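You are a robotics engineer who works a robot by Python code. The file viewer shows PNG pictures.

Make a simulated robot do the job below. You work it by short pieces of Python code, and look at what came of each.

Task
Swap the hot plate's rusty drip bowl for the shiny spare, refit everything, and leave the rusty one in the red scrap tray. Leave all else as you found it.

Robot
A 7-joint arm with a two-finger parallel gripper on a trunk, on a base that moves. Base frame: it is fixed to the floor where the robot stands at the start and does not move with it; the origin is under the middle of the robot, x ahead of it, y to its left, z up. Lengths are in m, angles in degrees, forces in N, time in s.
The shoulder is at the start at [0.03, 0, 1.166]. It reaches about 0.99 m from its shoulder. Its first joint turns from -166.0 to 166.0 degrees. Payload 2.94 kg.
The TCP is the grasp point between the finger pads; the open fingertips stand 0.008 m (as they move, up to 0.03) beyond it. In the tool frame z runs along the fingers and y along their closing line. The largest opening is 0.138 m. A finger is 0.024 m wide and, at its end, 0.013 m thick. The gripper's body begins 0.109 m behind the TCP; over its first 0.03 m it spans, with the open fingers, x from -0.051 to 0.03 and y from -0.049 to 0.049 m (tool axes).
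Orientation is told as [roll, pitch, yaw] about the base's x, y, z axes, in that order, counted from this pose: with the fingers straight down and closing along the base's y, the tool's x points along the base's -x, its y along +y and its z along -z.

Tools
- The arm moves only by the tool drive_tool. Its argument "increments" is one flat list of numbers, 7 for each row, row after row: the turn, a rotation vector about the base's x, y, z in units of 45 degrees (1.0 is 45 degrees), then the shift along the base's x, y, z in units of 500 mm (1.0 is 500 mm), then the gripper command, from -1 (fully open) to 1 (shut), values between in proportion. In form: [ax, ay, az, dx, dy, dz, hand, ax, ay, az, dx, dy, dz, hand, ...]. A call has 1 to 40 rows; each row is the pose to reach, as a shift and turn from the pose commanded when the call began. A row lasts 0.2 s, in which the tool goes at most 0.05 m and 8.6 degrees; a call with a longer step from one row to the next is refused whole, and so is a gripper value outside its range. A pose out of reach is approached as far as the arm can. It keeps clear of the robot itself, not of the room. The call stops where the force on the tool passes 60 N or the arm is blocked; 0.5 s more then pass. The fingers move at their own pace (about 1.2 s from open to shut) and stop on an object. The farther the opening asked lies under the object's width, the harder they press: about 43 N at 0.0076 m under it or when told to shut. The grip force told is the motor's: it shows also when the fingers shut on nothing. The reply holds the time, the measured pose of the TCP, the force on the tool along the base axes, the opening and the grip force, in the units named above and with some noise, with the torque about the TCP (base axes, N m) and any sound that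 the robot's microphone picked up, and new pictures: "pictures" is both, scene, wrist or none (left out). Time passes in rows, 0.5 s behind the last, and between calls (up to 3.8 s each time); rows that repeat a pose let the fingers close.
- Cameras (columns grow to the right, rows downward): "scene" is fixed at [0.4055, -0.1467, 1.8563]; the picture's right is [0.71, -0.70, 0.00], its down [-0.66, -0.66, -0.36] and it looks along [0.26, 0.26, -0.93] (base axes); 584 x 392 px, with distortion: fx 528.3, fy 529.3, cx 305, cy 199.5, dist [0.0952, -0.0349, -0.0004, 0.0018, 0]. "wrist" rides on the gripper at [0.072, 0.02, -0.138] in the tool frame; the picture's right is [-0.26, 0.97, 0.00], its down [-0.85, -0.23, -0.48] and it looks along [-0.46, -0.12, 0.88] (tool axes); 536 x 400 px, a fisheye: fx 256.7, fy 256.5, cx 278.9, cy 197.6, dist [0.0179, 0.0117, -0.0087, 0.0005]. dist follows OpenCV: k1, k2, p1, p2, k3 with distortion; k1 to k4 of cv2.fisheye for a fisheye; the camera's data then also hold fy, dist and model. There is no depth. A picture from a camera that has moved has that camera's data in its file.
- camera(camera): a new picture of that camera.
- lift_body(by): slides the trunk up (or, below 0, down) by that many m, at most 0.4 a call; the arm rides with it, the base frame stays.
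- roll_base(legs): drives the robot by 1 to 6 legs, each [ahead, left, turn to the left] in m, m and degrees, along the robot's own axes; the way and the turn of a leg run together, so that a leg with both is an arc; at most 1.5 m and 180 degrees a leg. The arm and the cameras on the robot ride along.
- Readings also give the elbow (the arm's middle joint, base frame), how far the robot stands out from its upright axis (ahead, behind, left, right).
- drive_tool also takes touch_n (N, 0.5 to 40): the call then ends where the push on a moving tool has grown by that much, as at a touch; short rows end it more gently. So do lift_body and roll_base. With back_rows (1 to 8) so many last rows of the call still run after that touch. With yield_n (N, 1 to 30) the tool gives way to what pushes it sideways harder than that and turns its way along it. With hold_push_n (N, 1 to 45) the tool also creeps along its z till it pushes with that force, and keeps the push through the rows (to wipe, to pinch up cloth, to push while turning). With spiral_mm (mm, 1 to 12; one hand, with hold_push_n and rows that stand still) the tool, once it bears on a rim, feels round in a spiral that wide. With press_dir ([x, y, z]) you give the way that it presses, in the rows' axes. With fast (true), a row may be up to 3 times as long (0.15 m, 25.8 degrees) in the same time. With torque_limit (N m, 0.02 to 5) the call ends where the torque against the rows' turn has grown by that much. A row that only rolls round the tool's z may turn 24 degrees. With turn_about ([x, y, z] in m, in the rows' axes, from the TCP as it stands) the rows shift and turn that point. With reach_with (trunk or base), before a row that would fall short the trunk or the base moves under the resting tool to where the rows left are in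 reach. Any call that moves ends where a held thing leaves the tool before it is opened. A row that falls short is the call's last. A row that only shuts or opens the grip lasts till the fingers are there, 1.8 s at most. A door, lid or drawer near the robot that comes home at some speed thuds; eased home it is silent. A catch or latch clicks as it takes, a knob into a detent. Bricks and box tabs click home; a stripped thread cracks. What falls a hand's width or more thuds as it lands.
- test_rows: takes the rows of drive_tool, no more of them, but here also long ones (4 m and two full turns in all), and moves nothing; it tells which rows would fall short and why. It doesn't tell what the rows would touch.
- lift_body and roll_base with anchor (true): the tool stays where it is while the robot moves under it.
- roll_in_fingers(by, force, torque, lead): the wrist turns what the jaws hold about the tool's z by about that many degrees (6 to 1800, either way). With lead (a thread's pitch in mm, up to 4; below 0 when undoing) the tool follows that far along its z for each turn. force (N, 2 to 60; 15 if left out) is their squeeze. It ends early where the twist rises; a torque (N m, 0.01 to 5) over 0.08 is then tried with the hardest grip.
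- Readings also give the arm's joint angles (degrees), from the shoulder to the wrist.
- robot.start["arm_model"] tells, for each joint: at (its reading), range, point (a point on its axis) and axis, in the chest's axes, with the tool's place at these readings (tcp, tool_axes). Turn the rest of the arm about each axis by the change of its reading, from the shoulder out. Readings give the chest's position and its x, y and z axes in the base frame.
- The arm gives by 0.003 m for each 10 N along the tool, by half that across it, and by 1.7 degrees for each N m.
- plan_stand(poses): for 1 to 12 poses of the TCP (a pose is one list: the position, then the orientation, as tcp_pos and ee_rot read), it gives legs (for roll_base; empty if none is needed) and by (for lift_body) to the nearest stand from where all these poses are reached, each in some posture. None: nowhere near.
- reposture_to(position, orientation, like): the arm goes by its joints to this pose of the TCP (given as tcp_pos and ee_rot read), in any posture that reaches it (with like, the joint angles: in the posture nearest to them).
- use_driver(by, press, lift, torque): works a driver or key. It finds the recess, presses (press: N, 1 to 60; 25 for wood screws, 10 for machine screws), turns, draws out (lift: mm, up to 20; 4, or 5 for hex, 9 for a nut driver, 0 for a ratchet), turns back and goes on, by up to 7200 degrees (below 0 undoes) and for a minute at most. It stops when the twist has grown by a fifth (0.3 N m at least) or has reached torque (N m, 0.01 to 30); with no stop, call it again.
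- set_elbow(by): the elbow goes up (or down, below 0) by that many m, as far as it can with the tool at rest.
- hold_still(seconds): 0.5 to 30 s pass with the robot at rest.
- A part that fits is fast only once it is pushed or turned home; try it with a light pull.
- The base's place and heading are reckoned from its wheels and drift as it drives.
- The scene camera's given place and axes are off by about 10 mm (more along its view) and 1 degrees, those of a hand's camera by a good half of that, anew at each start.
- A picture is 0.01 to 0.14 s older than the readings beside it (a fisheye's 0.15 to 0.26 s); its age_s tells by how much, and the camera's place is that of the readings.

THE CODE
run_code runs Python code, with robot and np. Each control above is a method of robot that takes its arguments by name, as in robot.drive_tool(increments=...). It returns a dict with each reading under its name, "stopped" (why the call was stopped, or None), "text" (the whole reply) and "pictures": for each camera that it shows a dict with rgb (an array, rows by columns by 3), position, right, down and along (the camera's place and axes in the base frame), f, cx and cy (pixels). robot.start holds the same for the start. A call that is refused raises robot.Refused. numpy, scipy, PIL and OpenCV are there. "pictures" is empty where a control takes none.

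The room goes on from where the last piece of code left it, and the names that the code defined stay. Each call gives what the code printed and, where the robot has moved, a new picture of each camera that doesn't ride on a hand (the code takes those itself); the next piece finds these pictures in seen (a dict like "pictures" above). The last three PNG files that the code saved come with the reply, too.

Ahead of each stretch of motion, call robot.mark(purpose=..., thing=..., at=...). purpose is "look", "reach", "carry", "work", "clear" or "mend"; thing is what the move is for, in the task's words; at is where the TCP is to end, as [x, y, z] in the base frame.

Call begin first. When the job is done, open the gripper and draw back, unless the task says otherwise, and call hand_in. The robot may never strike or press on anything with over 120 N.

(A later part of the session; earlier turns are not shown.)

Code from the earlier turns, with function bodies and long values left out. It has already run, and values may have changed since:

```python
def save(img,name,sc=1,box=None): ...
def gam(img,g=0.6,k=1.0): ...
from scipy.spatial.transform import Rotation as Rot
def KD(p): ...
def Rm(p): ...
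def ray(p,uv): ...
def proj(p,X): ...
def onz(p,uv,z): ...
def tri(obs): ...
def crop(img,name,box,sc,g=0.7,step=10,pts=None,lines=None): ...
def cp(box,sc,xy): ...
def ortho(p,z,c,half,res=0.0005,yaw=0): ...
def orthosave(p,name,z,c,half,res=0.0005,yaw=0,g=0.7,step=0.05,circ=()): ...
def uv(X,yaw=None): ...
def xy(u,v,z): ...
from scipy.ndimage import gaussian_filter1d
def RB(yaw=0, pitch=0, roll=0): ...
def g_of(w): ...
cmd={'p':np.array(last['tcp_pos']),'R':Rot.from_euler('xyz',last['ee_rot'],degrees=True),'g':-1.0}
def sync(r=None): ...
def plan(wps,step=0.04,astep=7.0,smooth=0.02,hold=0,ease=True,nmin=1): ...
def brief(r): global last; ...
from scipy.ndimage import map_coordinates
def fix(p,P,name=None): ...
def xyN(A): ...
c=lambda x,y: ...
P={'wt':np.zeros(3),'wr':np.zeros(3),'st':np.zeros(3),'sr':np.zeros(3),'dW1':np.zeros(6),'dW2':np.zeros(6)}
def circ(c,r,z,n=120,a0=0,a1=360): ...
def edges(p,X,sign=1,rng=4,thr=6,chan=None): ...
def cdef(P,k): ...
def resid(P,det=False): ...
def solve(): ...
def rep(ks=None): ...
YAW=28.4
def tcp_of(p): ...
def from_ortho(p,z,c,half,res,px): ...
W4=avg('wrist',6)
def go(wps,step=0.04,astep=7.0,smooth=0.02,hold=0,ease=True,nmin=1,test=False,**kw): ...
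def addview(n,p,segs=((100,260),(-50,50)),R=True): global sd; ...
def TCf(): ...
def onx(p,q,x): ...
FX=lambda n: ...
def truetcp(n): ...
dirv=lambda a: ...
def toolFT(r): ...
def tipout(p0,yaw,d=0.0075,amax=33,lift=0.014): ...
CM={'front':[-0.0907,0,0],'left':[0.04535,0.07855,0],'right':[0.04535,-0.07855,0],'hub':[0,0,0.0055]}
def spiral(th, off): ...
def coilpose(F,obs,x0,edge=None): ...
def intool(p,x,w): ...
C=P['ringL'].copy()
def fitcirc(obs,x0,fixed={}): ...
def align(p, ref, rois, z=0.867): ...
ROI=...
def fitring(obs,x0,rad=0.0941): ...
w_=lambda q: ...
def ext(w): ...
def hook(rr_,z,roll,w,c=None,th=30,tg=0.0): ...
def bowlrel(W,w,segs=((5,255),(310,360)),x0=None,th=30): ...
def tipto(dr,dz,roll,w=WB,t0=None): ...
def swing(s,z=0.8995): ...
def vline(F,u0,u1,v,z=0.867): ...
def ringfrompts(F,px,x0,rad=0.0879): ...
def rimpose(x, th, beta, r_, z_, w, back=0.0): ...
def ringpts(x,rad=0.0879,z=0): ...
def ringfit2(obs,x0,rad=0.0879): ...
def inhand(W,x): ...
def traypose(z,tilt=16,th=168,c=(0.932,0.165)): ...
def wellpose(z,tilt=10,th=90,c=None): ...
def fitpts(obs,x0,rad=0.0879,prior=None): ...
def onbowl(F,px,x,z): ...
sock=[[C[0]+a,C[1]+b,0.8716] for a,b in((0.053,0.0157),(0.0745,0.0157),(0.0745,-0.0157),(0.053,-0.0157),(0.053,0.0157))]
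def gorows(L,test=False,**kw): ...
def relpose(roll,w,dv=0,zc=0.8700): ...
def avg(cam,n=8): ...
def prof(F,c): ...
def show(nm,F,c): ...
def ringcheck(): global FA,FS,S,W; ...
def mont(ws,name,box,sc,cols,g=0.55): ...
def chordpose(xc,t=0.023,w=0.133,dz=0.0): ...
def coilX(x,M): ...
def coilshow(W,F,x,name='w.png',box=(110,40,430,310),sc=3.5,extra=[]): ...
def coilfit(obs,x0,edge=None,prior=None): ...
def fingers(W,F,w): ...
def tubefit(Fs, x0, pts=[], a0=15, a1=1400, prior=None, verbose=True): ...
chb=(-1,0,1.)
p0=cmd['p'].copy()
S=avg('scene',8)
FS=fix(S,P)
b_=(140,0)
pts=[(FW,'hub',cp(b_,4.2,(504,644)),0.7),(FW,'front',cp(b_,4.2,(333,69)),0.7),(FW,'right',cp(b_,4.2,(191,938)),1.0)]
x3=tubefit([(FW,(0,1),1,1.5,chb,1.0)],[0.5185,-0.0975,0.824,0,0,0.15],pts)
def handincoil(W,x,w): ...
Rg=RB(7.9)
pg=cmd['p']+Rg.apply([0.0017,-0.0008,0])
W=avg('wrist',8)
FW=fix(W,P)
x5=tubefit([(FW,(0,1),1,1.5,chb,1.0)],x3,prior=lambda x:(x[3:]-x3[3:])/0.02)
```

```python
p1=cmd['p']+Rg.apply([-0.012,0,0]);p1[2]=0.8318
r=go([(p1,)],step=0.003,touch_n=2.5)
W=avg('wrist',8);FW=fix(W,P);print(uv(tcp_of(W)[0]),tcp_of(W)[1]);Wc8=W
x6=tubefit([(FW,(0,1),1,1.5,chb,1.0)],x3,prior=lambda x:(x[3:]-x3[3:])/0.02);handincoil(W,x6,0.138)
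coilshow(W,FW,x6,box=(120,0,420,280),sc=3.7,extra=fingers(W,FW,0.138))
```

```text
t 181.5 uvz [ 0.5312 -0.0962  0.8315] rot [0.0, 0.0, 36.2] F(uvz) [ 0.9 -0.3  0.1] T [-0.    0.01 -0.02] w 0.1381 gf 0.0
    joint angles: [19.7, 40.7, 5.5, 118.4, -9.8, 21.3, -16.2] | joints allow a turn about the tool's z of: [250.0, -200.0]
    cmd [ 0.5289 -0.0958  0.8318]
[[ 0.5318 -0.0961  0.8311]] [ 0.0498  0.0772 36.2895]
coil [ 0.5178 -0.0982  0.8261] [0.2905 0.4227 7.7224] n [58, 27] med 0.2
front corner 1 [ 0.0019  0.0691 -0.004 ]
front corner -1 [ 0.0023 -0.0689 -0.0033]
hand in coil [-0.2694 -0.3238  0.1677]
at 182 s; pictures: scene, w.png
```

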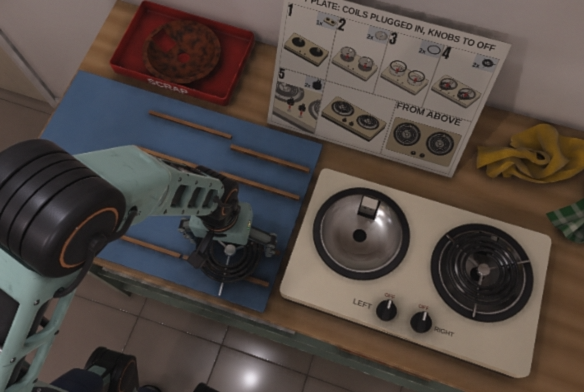

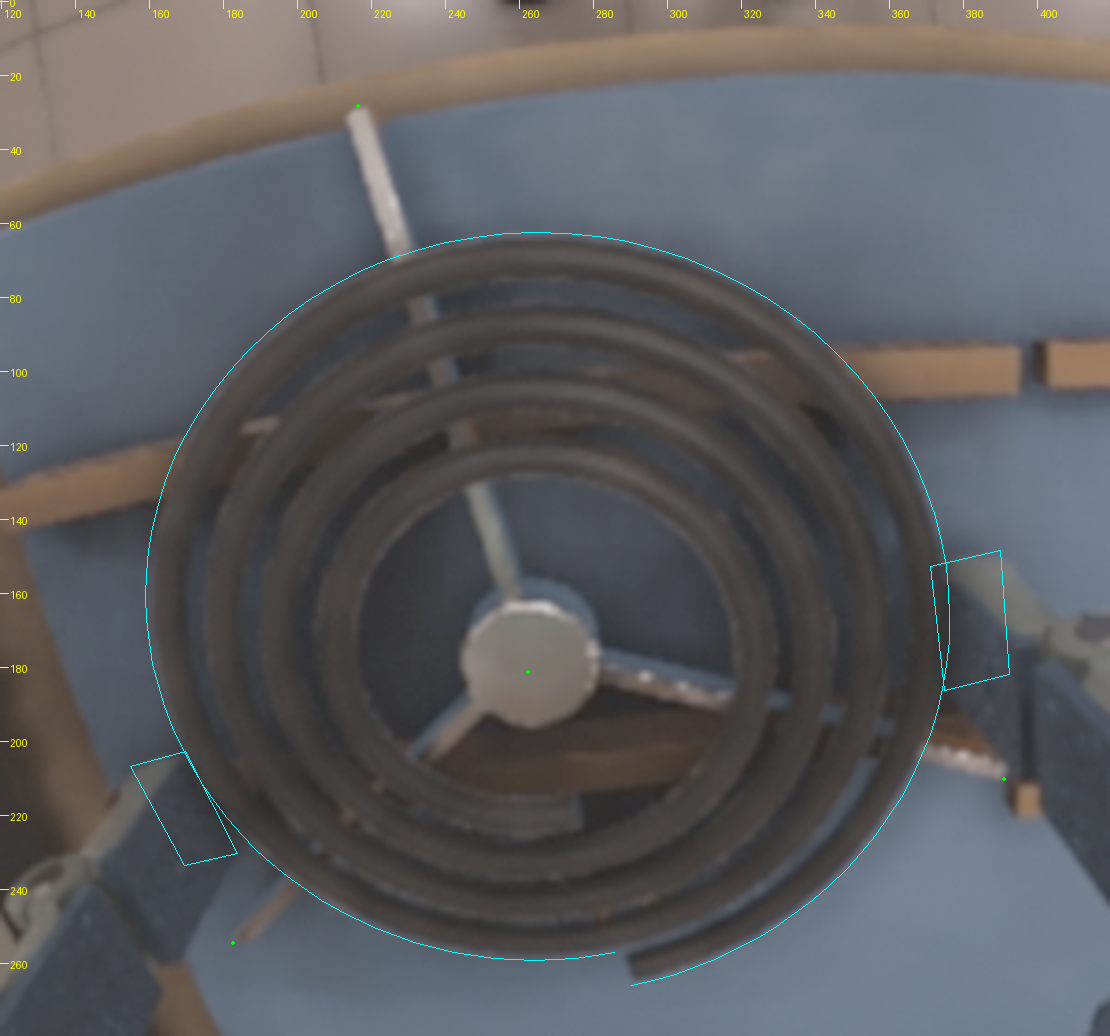

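```python
r=gorows([(cmd['p'],cmd['R'],g_of(0.1305))]*2)
w_=r['width']
if r['grasp_force']>15:
    robot.mark(purpose='carry',thing='left coil',at=xy(C[0]+0.014,C[1],0.884).tolist())
    p0=cmd['p'].copy()
    r=gorows([(p0+[0,0,z],cmd['R'],cmd['g']) for z in(0.002,0.006,0.012,0.018,0.022)])
W=avg('wrist',8);FW=fix(W,P);print(uv(tcp_of(W)[0]),tcp_of(W)[1]);Wc9=W
x0_=x6.copy();x0_[2]+=tcp_of(W)[0][2]-0.8311
x7=tubefit([(FW,(0,1),1,1.5,chb,1.0)],x0_);handincoil(W,x7,r['width'])
coilshow(W,FW,x7,box=(120,0,420,280),sc=3.7,extra=fingers(W,FW,r['width']))
```

```text
t 182.7 uvz [ 0.5296 -0.0961  0.8331] rot [0.0, 0.0, 36.2] F(uvz) [-0.9 -0.2  4.3] T [-0.02  0.05 -0.02] w 0.1361 gf 25.3
    mean force: [-0.19, 0.2, 0.29] | joint angles: [19.8, 40.6, 5.5, 118.5, -9.8, 21.3, -16.3] | joints allow a turn about the tool's z of: [250.0, -200.0]
t 184.2 uvz [ 0.5299 -0.0946  0.8538] rot [0.0, 0.1, 36.5] F(uvz) [ 0.7  0.3 -1.5] T [-0.01 -0.03  0.02] w 0.1361 gf 25.0
    joint angles: [20.3, 37.5, 6.3, 119.1, -9.3, 23.8, -16.7] | joints allow a turn about the tool's z of: [250.0, -200.0]
[[ 0.5303 -0.0949  0.8538]] [ 0.1281  0.0207 36.3479]
coil [ 0.5182 -0.0966  0.8494] [ -0.0007  -0.2514 -19.5645] n [54, 47] med 0.19
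front corner 1 [-0.0313  0.0606 -0.0051]
front corner -1 [ 0.0316 -0.0602 -0.0056]
hand in coil [ 0.2049  0.2588 27.5127]
at 184 s; pictures: scene, w.png
```

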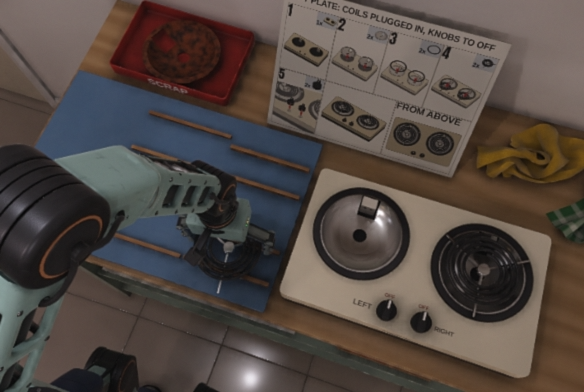

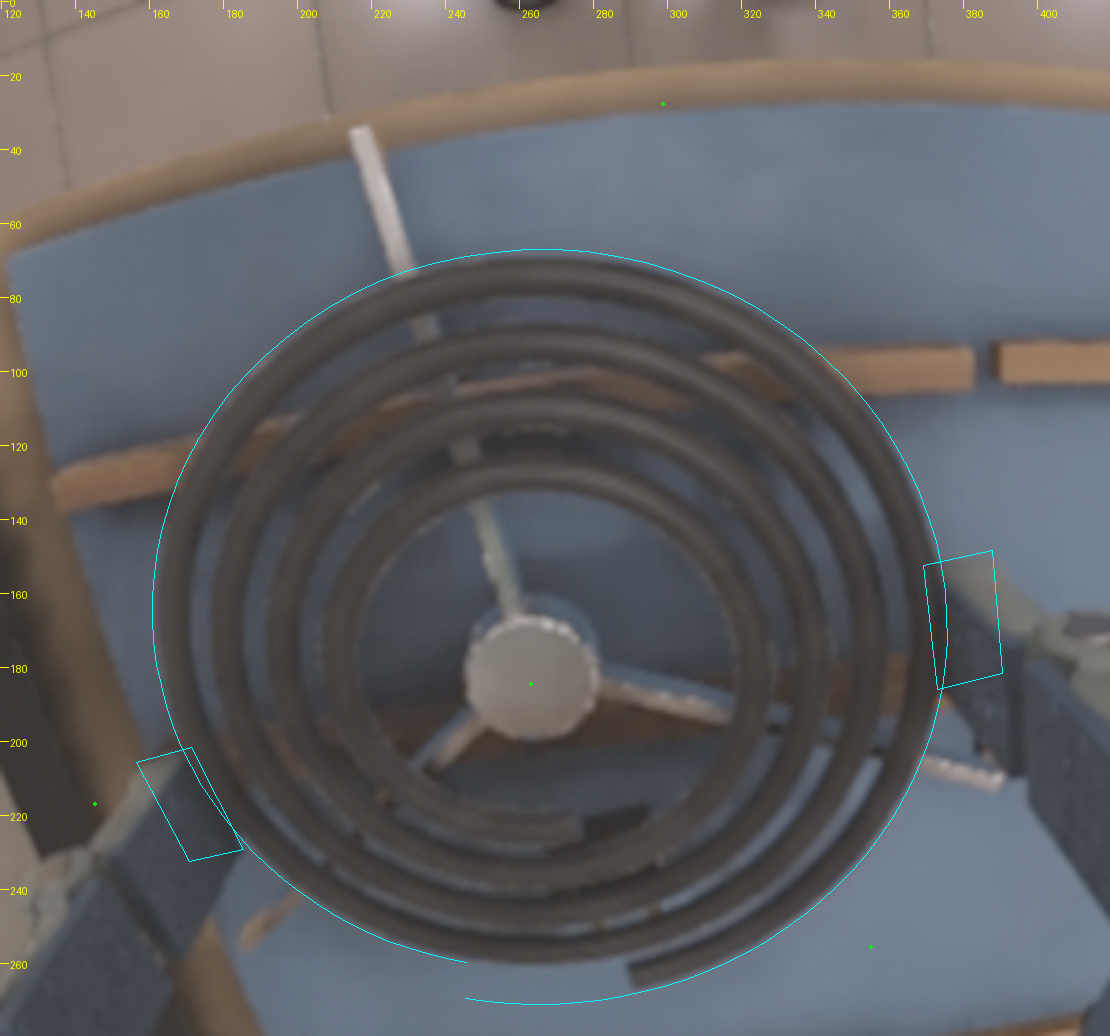

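```python
b_=(120,0)
oh={'front':cp(b_,3.7,(358,127)),'right':cp(b_,3.7,(240,947)),'left':cp(b_,3.7,(1004,780)),'hub':cp(b_,3.7,(533,678))}
x0_=x6.copy();x0_[2]=0.847
x8=coilfit([(FW,oh,0.7)],x0_);handincoil(W,x8,0.1361)
x9=coilfit([(FW,oh,0.7)],x0_,prior=lambda x:x[3:5]/0.005);handincoil(W,x9,0.1361)
t_,e_=tcp_of(W);Rh=Rot.from_euler('xyz',e_,degrees=True);cc=Rh.inv().apply(xyN(x9[:3])[0]-t_);print(cc)
def coilat(du,dv,z,yaw=0,pitch=0):
    R=RB(yaw,pitch);return (xy(C[0]+du,C[1]+dv,z)-R.apply(cc),R)
wp=[(cmd['p']+xy(0.004,-0.004,0.06),),coilat(-0.045,0.07,0.915,1),coilat(-0.031,0.0,0.912),coilat(-0.031,0,0.893)]
r=go(wp,step=0.028)
S=avg('scene',8);FS=fix(S,P);W=avg('wrist',8);FW=fix(W,P);print(uv(tcp_of(W)[0]),tcp_of(W)[1]);Wc10=W
FA=align(W,FX('W23'),ROI)
crop(W['rgb'],'w.png',(110,0,430,310),3.5,step=20,g=0.55,pts=list(oh.values()),lines=[proj(FW,circ((0.6227,-0.3338),0.0941,0.8677)),proj(FW,xyN(sock))])
```

```text
coil [ 0.5185 -0.0968  0.8466] [ 0.7132 -0.5045  8.4959] rms 0.6780504895341612 sd [0.0004 0.0004 0.0007 0.0092 0.0163 0.0042]
front corner 1 [ 0.0006  0.0683 -0.0032]
front corner -1 [-0.0007 -0.0677 -0.0019]
hand in coil [-0.5505  0.5697 -0.5517]
coil [ 0.5186 -0.0967  0.8468] [ 0.1524 -0.0192  8.3579] rms 0.7062116935502807 sd [0.0004 0.0003 0.0008 0.0053 0.0048 0.0042]
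front corner 1 [ 0.0004  0.0683 -0.0028]
front corner -1 [-0.0006 -0.0678 -0.0027]
hand in coil [-0.0226  0.0499 -0.4101]
[-0.0119 -0.0002 -0.007 ]
t 187.1 uvz [ 0.6051 -0.3325  0.9008] rot [-0.1, -0.3, 28.7] F(uvz) [-0.4 -0.3 -1.9] T [-0.   -0.01  0.02] w 0.1361 gf 25.7
    joint angles: [38.7, 51.0, 5.6, 78.4, -5.5, 50.6, -33.8] | joints allow a turn about the tool's z of: [240.0, -170.0]
    cmd [ 0.6033 -0.3328  0.9   ]
[[ 0.6057 -0.3325  0.9007]] [ 0.056  -0.2149 28.5429]
align [ 0.0004  0.0015  0.0003 -0.0045  0.0088  0.0025] tcp [ 0.6054 -0.3312  0.9002]
at 187 s; pictures: scene, w.png
```

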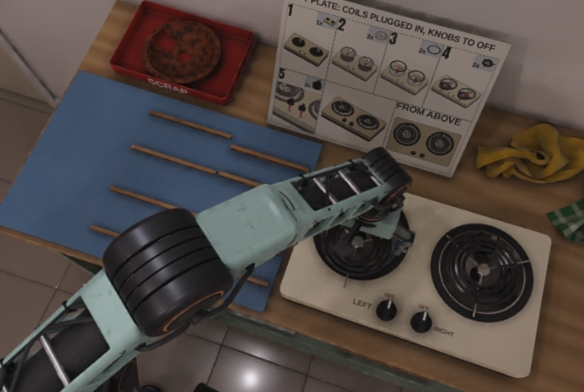

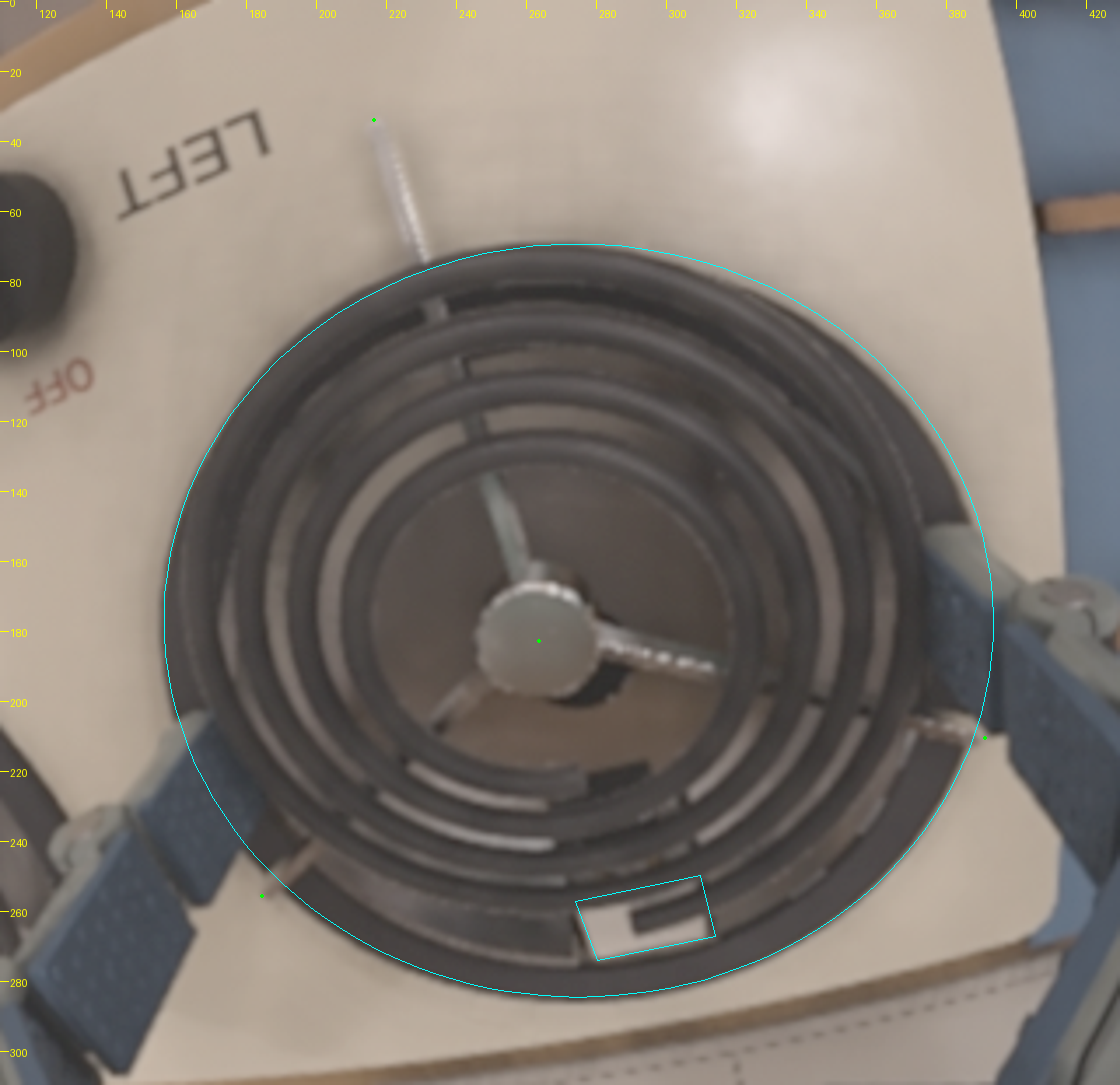

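```python
def sockv(F):
    vs=np.arange(-0.025,0.025,0.0001);out=[]
    for u in(0.068,0.071):
        q=proj(F,xyN(np.c_[np.full(len(vs),C[0]+u),C[1]+vs,np.full(len(vs),0.8716)]));g=gaussian_filter1d(map_coordinates(F['f32'].mean(2),q.T[::-1],order=1),8,order=1)
        out.append((vs[np.argmax(g)],vs[np.argmin(g)]))
    print(np.round(out,4),'mid',np.mean(out).round(4))
for F in(FX('W23'),FX('W24'),FW,FA): sockv(F)
for F in(FW,FA): coilfit([(F,oh,0.7)],[C[0]-0.03,C[1],0.893,0,0,0],prior=lambda x:x[3:5]/0.005)
orthosave(FW,'o.png',0.8716,xy(C[0]+0.04,C[1],0),(0.06,0.05),0.00012,yaw=YAW,step=0.01,g=0.5)
crop(W4['rgb'],'w0.png',(150,20,400,290),4,step=10,g=0.55,pts=proj(FX('W4'),coilX(np.array([*C,0.877,0,0,0]),list(CM.values()))))
```

```text
[[-0.0148  0.015 ]
 [-0.0148  0.0148]] mid 0.0
[[-0.0144  0.0155]
 [-0.0142  0.015 ]] mid 0.0005
[[-0.0162  0.014 ]
 [-0.0162  0.0136]] mid -0.0012
[[-0.0144  0.0154]
 [-0.0142  0.0149]] mid 0.0004
coil [ 0.5938 -0.3327  0.8937] [ 0.1257 -0.0452  0.5346] rms 0.7106087319106054 sd [0.0005 0.0004 0.0008 0.005  0.0049 0.0042]
coil [ 0.5934 -0.3315  0.8933] [ 0.1418 -0.0075  0.7426] rms 0.678231739183479 sd [0.0004 0.0003 0.0008 0.0052 0.0048 0.0041]
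at 187 s; pictures: o.png, w0.png
```

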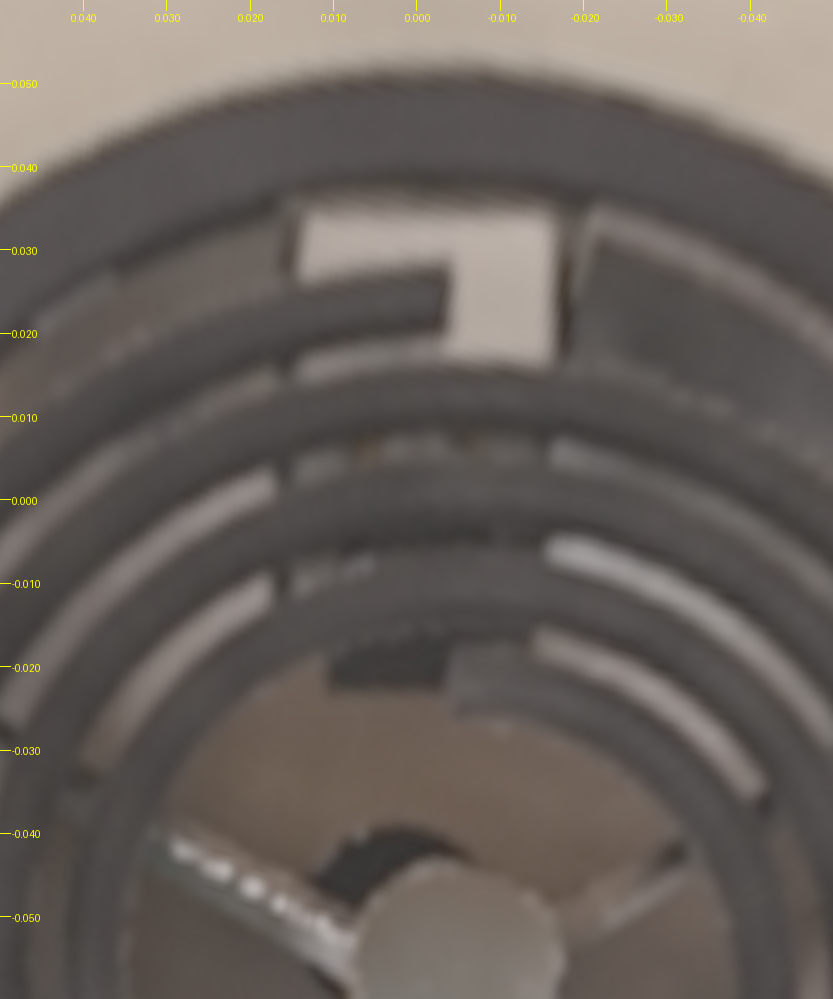

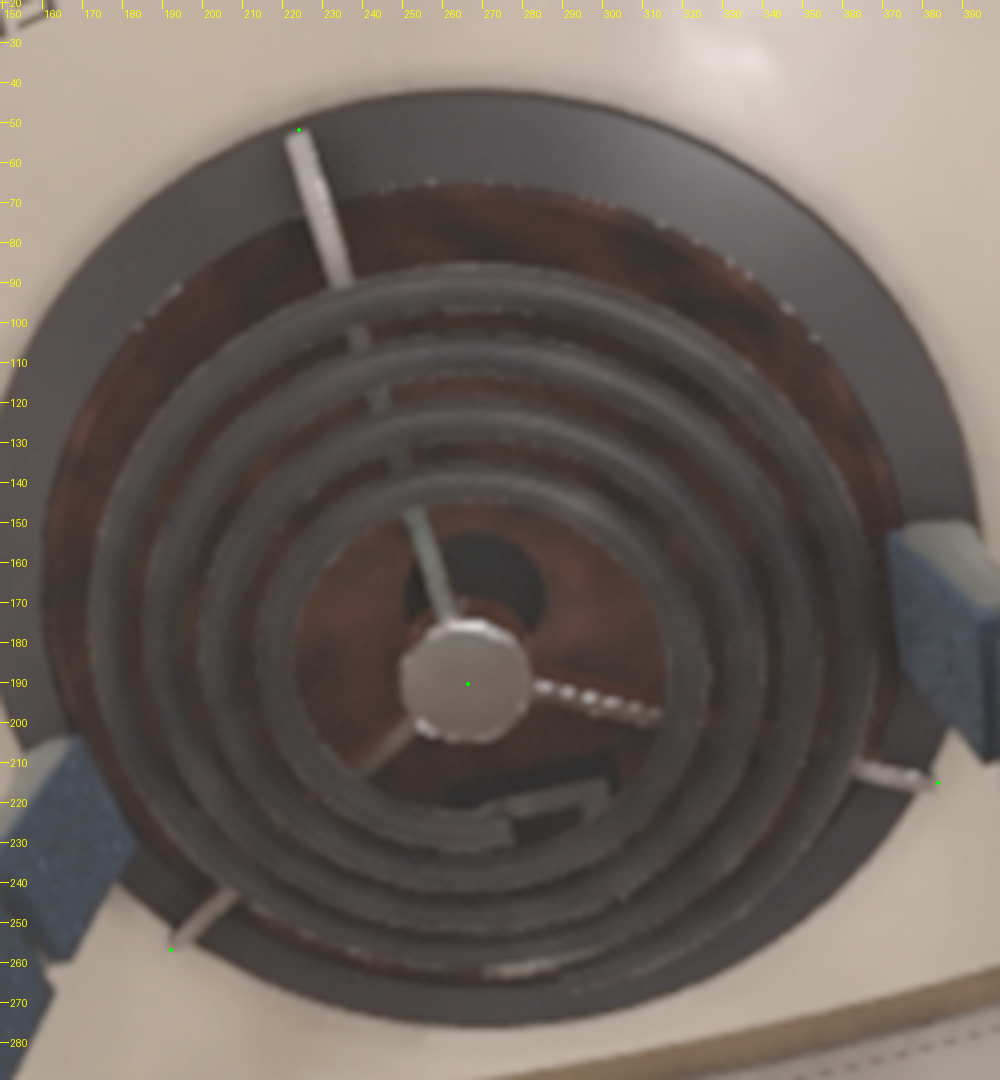

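```python
dv_,yw=-0.0016,-0.6
r=go([coilat(-0.029,dv_,0.884,yw),coilat(-0.028,dv_,0.8755,yw)],step=0.003,smooth=0,touch_n=3)
W=avg('wrist',8);FW=fix(W,P);print(uv(tcp_of(W)[0]),tcp_of(W)[1]);Wc11=W
FA=align(W,FX('W23'),ROI)
for F in(FW,FA): sockv(F);coilfit([(F,oh,0.7)],[C[0]-0.03,C[1],0.88,0,0,0],prior=lambda x:x[3:5]/0.005)
crop(W['rgb'],'w.png',(110,0,430,310),3.5,step=20,g=0.55,pts=list(oh.values()),lines=[proj(FA,circ((0.6227,-0.3338),0.0941,0.8677)),proj(FA,xyN(sock))])
```

```text
t 189.3 uvz [ 0.6067 -0.3331  0.8863] rot [0.1, -0.1, 27.5] F(uvz) [ 0.6  0.6 -1.2] T [ 0.02 -0.02  0.  ] w 0.1361 gf 25.0
    joint angles: [38.4, 52.9, 5.2, 77.6, -5.3, 49.6, -32.9] | joints allow a turn about the tool's z of: [240.0, -170.0] | stopped in row 8: the force on the tool changed by as much as was asked; the commanded pose now lies on the row's line, as far along as the tool got
    cmd [ 0.6059 -0.3345  0.8862]
[[ 0.6085 -0.334   0.8851]] [ 0.0294 -0.0872 27.5104]
align [-0.0008 -0.0014 -0.0009  0.0032 -0.0032  0.0058] tcp [ 0.6079 -0.3343  0.8845]
[[-0.0146 -0.0179]
 [-0.0148  0.015 ]] mid -0.0081
coil [ 0.5966 -0.3341  0.8781] [ 0.1229 -0.0385 -0.4797] rms 0.6906042559582872 sd [0.0004 0.0004 0.0008 0.0049 0.0049 0.0041]
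[[-0.0143 -0.0177]
 [-0.0145  0.0152]] mid -0.0078
coil [ 0.5961 -0.3344  0.8775] [ 0.1342 -0.0521 -0.1851] rms 0.7379696546690687 sd [0.0005 0.0004 0.0009 0.005  0.005  0.0042]
at 189 s; pictures: scene, w.png
```

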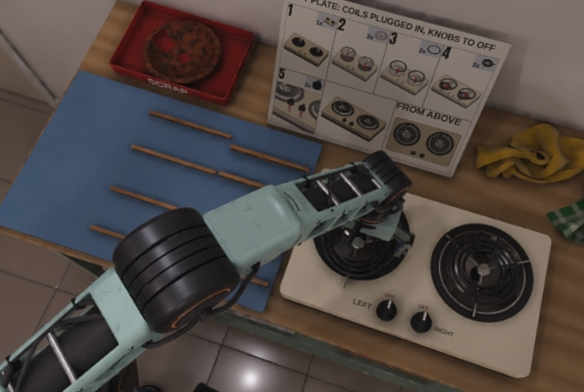

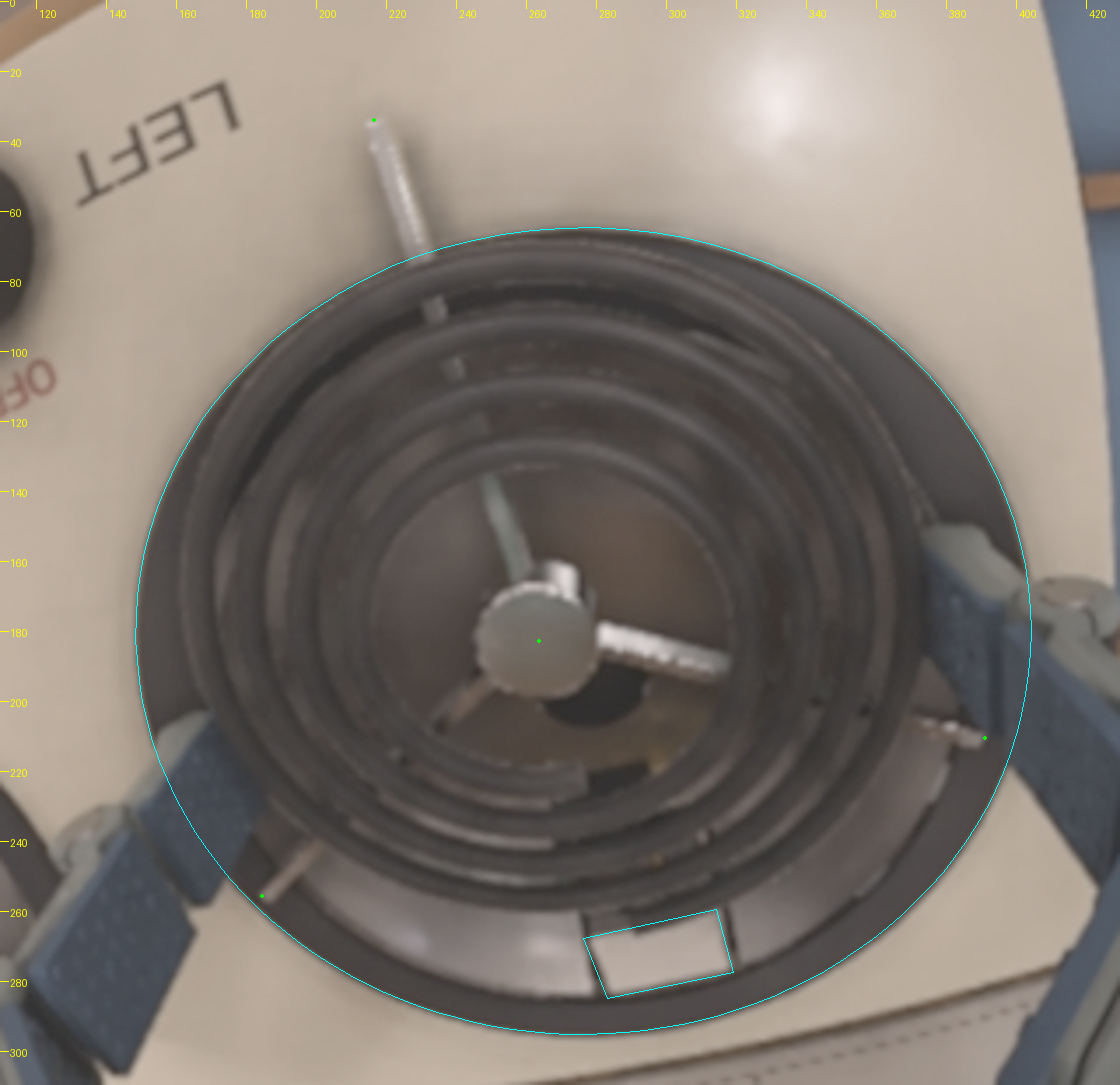

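```python
dv_,yw=-0.0009,-0.3;zc=cmd['p'][2]-0.007-0.0004
robot.mark(purpose='work',thing='left coil, plugged into its socket',at=coilat(0,dv_,zc,yw)[0].tolist())
r=go([coilat(-0.024,dv_,zc,yw),coilat(0.001,dv_,zc,yw)],step=0.003,smooth=0,touch_n=12)
def coilcheck(name='w.png'):
    global W,FW,FA
    W=avg('wrist',8);FW=fix(W,P);print(uv(tcp_of(W)[0]),tcp_of(W)[1])
    FA=align(W,FX('W23'),ROI)
    for F in(FW,FA): coilfit([(F,oh,0.7)],[C[0]-0.01,C[1],0.88,0,0,0],prior=lambda x:x[3:5]/0.005)
    crop(W['rgb'],name,(110,0,430,310),3.5,step=20,g=0.55,pts=list(oh.values()),lines=[proj(FA,circ((0.6227,-0.3338),0.0941,0.8677)),proj(FA,xyN(sock))])
coilcheck()
```

```text
t 192.1 uvz [ 0.6334 -0.3331  0.886 ] rot [0.3, 0.0, 28.2] F(uvz) [-7.6  5.5 -1.4] T [-1.01 -0.04 -0.18] w 0.1361 gf 25.0
    joint angles: [36.7, 56.3, 5.3, 70.7, -5.4, 53.5, -32.2] | joints allow a turn about the tool's z of: [230.0, -160.0] | heard: snap
    cmd [ 0.6353 -0.3338  0.8858]
[[ 0.633  -0.3322  0.8852]] [ 0.2106  0.1116 28.1164]
align [ 0.0017  0.0013 -0.0014 -0.0097  0.0027 -0.0001] tcp [ 0.6342 -0.3329  0.8834]
coil [ 0.6211 -0.3324  0.8782] [ 0.172  -0.0225  0.1285] rms 0.7262669128805059 sd [0.0004 0.0004 0.0008 0.0055 0.0049 0.0042]
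coil [ 0.6222 -0.3332  0.8764] [0.0798 0.0013 0.2097] rms 0.6167276203697301 sd [0.0004 0.0003 0.0007 0.0047 0.0048 0.0039]
at 192 s; pictures: scene, w.png
```

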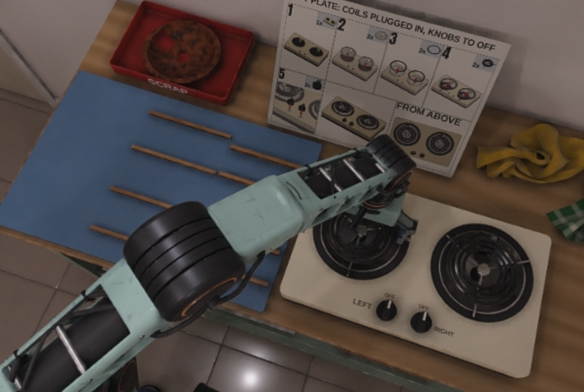

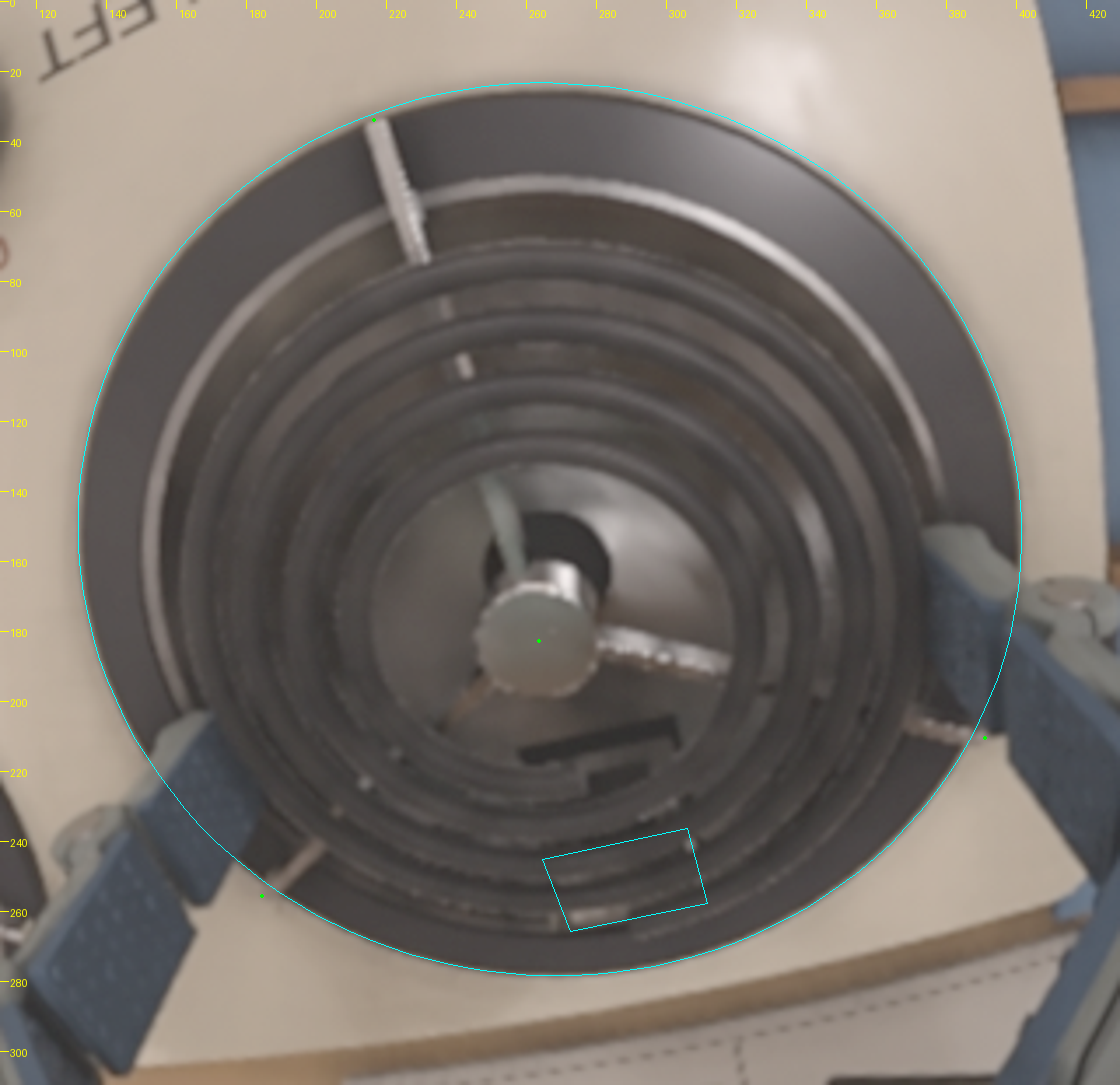

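```python
r=go([(xy(0.6322,-0.3330,0.8858),)],nmin=2,hold=2)
print(uv(np.array(r['mean force'])))
```

```text
t 192.9 uvz [ 0.6337 -0.333   0.8856] rot [0.0, -0.2, 28.1] F(uvz) [ 0.6  0.5 -0.5] T [0.01 0.03 0.02] w 0.1361 gf 25.3
    mean force: [-0.2, 0.07, -0.16] | joint angles: [36.7, 55.9, 5.3, 71.4, -5.4, 52.8, -32.1] | joints allow a turn about the tool's z of: [240.0, -160.0] | heard: pop
    cmd [ 0.6322 -0.333   0.8858]
[[-0.1426  0.1567 -0.16  ]]
at 193 s; pictures: scene
```

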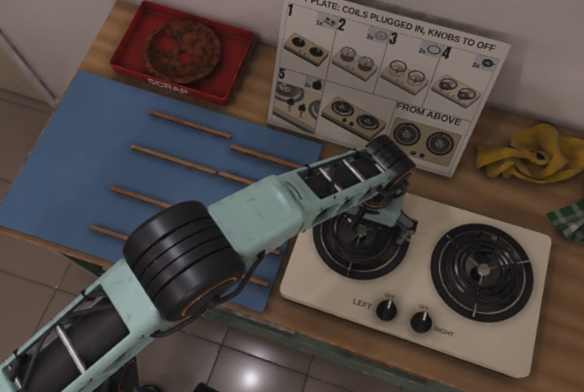

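```python
r=go([(xy(0.6345,-0.3328,0.8856),RB(-0.3,0,0.15))],nmin=3,hold=2)
print(uv(np.array(r['mean force'])))
```

```text
t 194.0 uvz [ 0.6336 -0.333   0.8858] rot [0.0, 0.0, 28.2] F(uvz) [-4.5  0.9 -0.4] T [-1.2  -0.02 -0.35] w 0.1361 gf 25.6
    mean force: [-3.87, -1.91, 1.12] | joint angles: [36.6, 56.1, 5.3, 71.1, -5.4, 53.1, -32.1] | joints allow a turn about the tool's z of: [230.0, -160.0] | heard: snap
    cmd [ 0.6345 -0.3328  0.8856]
[[-4.3127  0.1605  1.12  ]]
at 194 s; pictures: scene
```

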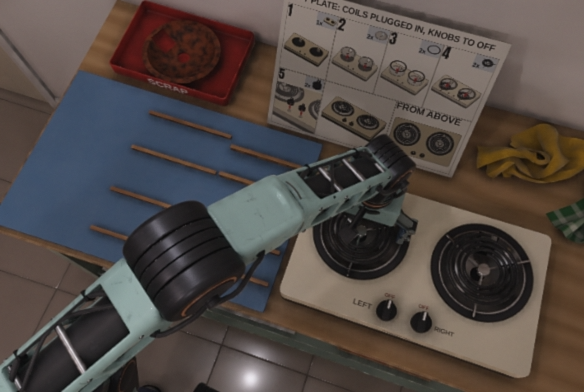

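```python
r=gorows([(xy(0.6338,-0.3329,0.8856),RB(-0.3),-1)]*3)
print(uv(np.array(r['mean force'])))
coilcheck()
```

```text
t 195.2 uvz [ 0.6352 -0.3315  0.8836] rot [0.0, -0.2, 28.1] F(uvz) [-0.2  0.1 -0.1] T [-0.01 -0.    0.02] w 0.1377 gf 0.1
    mean force: [0.08, 0.43, -0.17] | joint angles: [36.6, 56.2, 5.3, 71.0, -5.3, 52.9, -32.0] | joints allow a turn about the tool's z of: [240.0, -160.0]
[[ 0.2749  0.3402 -0.17  ]]
[[ 0.6358 -0.3327  0.8831]] [ 0.2408 -0.2072 27.9616]
align [ 0.0006  0.0021 -0.0007 -0.0128  0.0039 -0.0006] tcp [ 0.6361 -0.3325  0.8819]
coil [ 0.624  -0.3328  0.8761] [ 0.1722 -0.0412 -0.0691] rms 0.7592038251443721 sd [0.0005 0.0004 0.0009 0.0054 0.0049 0.0043]
coil [ 0.6241 -0.3328  0.8749] [ 0.0544 -0.0143  0.0262] rms 0.6117172938327928 sd [0.0004 0.0003 0.0007 0.0045 0.0048 0.0039]
at 195 s; pictures: scene, w.png
```

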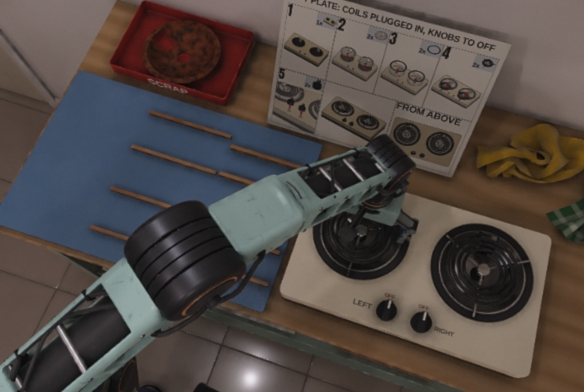

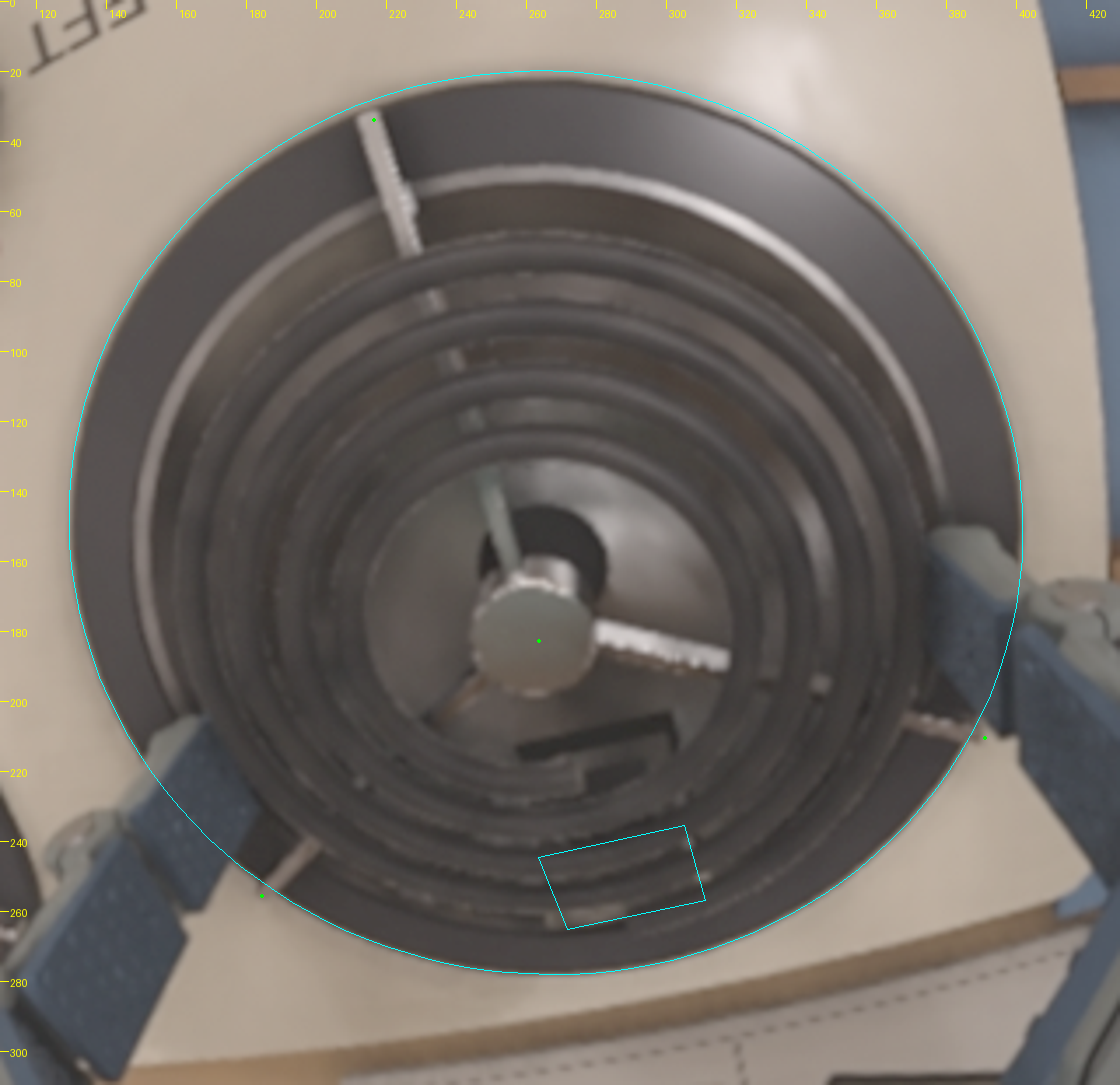

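```python
r=go([(xy(0.6505,-0.3335,0.8860),RB(0))],step=0.003,touch_n=6)
Wc12=avg('wrist',8);FW=fix(Wc12,P);print(uv(tcp_of(Wc12)[0]))
crop(Wc12['rgb'],'w.png',(110,0,430,310),3.5,step=20,g=0.55)
```

```text
t 197.2 uvz [ 0.6464 -0.3329  0.8861] rot [0.2, 0.1, 28.4] F(uvz) [-1.4  0.6  0.7] T [0.01 0.   0.05] w 0.1377 gf 0.5
    joint angles: [35.8, 58.1, 5.3, 67.0, -5.4, 55.4, -31.9] | joints allow a turn about the tool's z of: [230.0, -160.0] | stopped in row 7: the force on the tool changed by as much as was asked; the commanded pose now lies on the row's line, as far along as the tool got
    cmd [ 0.6464 -0.3334  0.8859]
[[ 0.6465 -0.3326  0.8848]]
at 197 s; pictures: scene, w.png
```

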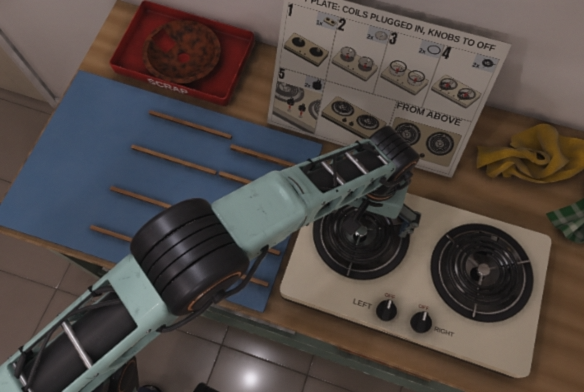

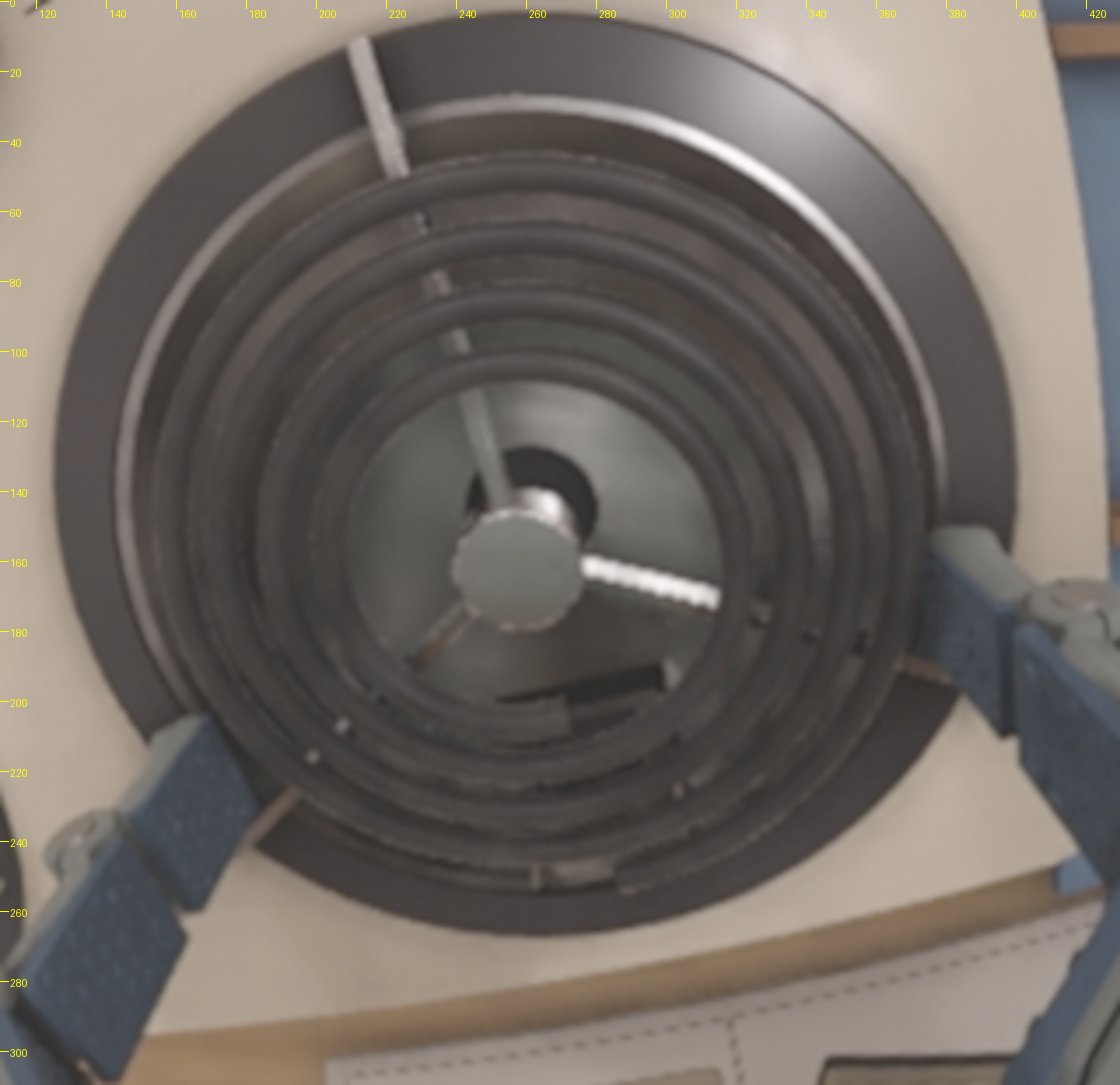

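```python
e_=xy(0.7010,-0.3333,0.9075)
robot.mark(purpose='work',thing='left coil, light pull to check it holds',at=e_.tolist())
p0=cmd['p'].copy();R0=RB(0)
L=[(p0+xy(-0.002,0,0.0005),R0,-1),(p0+xy(-0.0025,0,0.005),R0,-1),(p0+xy(-0.0025,0,0.013),R0,-1),(p0+xy(0.002,0,0.026),R0,-1),
   (xy(0.662,-0.3333,0.926),R0,g_of(0.115)),(xy(0.680,-0.3333,0.932),R0,g_of(0.09)),(xy(0.696,-0.3333,0.932),R0,g_of(0.065)),(xy(0.706,-0.3333,0.929),R0,g_of(0.04)),(xy(0.7085,-0.3333,0.924),R0,g_of(0.018)),(xy(0.7085,-0.3333,0.919),R0,1.0),(xy(0.708,-0.3333,0.913),R0,1.0),(xy(0.707,-0.3333,0.909),R0,1.0),(xy(0.7055,-0.3333,0.9075),R0,1.0)]
gorows(L,test=True)
r=gorows(L)
if not r['stopped'] and 'pop' not in r['text']:
    r=go([(e_,)],step=0.0004,ease=False,touch_n=2.5)
W=avg('wrist',8);FW=fix(W,P);print(uv(tcp_of(W)[0]))
crop(W['rgb'],'w.png',(110,0,430,310),3.5,step=20,g=0.55)
```

```text
every row is in reach
t 200.2 uvz [ 0.7065 -0.3333  0.9073] rot [0.0, -0.3, 28.3] F(uvz) [ 0.5 -0.1 -0.4] T [ 0.01  0.02 -0.03] w 0.0 gf 33.5
    joint angles: [32.2, 65.8, 5.3, 47.3, -5.0, 66.8, -29.9] | joints allow a turn about the tool's z of: [220.0, -150.0]
t 202.7 uvz [ 0.7012 -0.332   0.9057] rot [0.1, -0.2, 28.3] F(uvz) [0.4 0.1 0.5] T [ 0.02 -0.02  0.01] w 0.0 gf 34.1
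    joint angles: [32.5, 64.8, 5.3, 49.5, -5.0, 65.7, -30.0] | joints allow a turn about the tool's z of: [220.0, -160.0]
    cmd [ 0.701  -0.3333  0.9075]
[[ 0.7026 -0.3337  0.9056]]
at 203 s; pictures: scene, w.png
```

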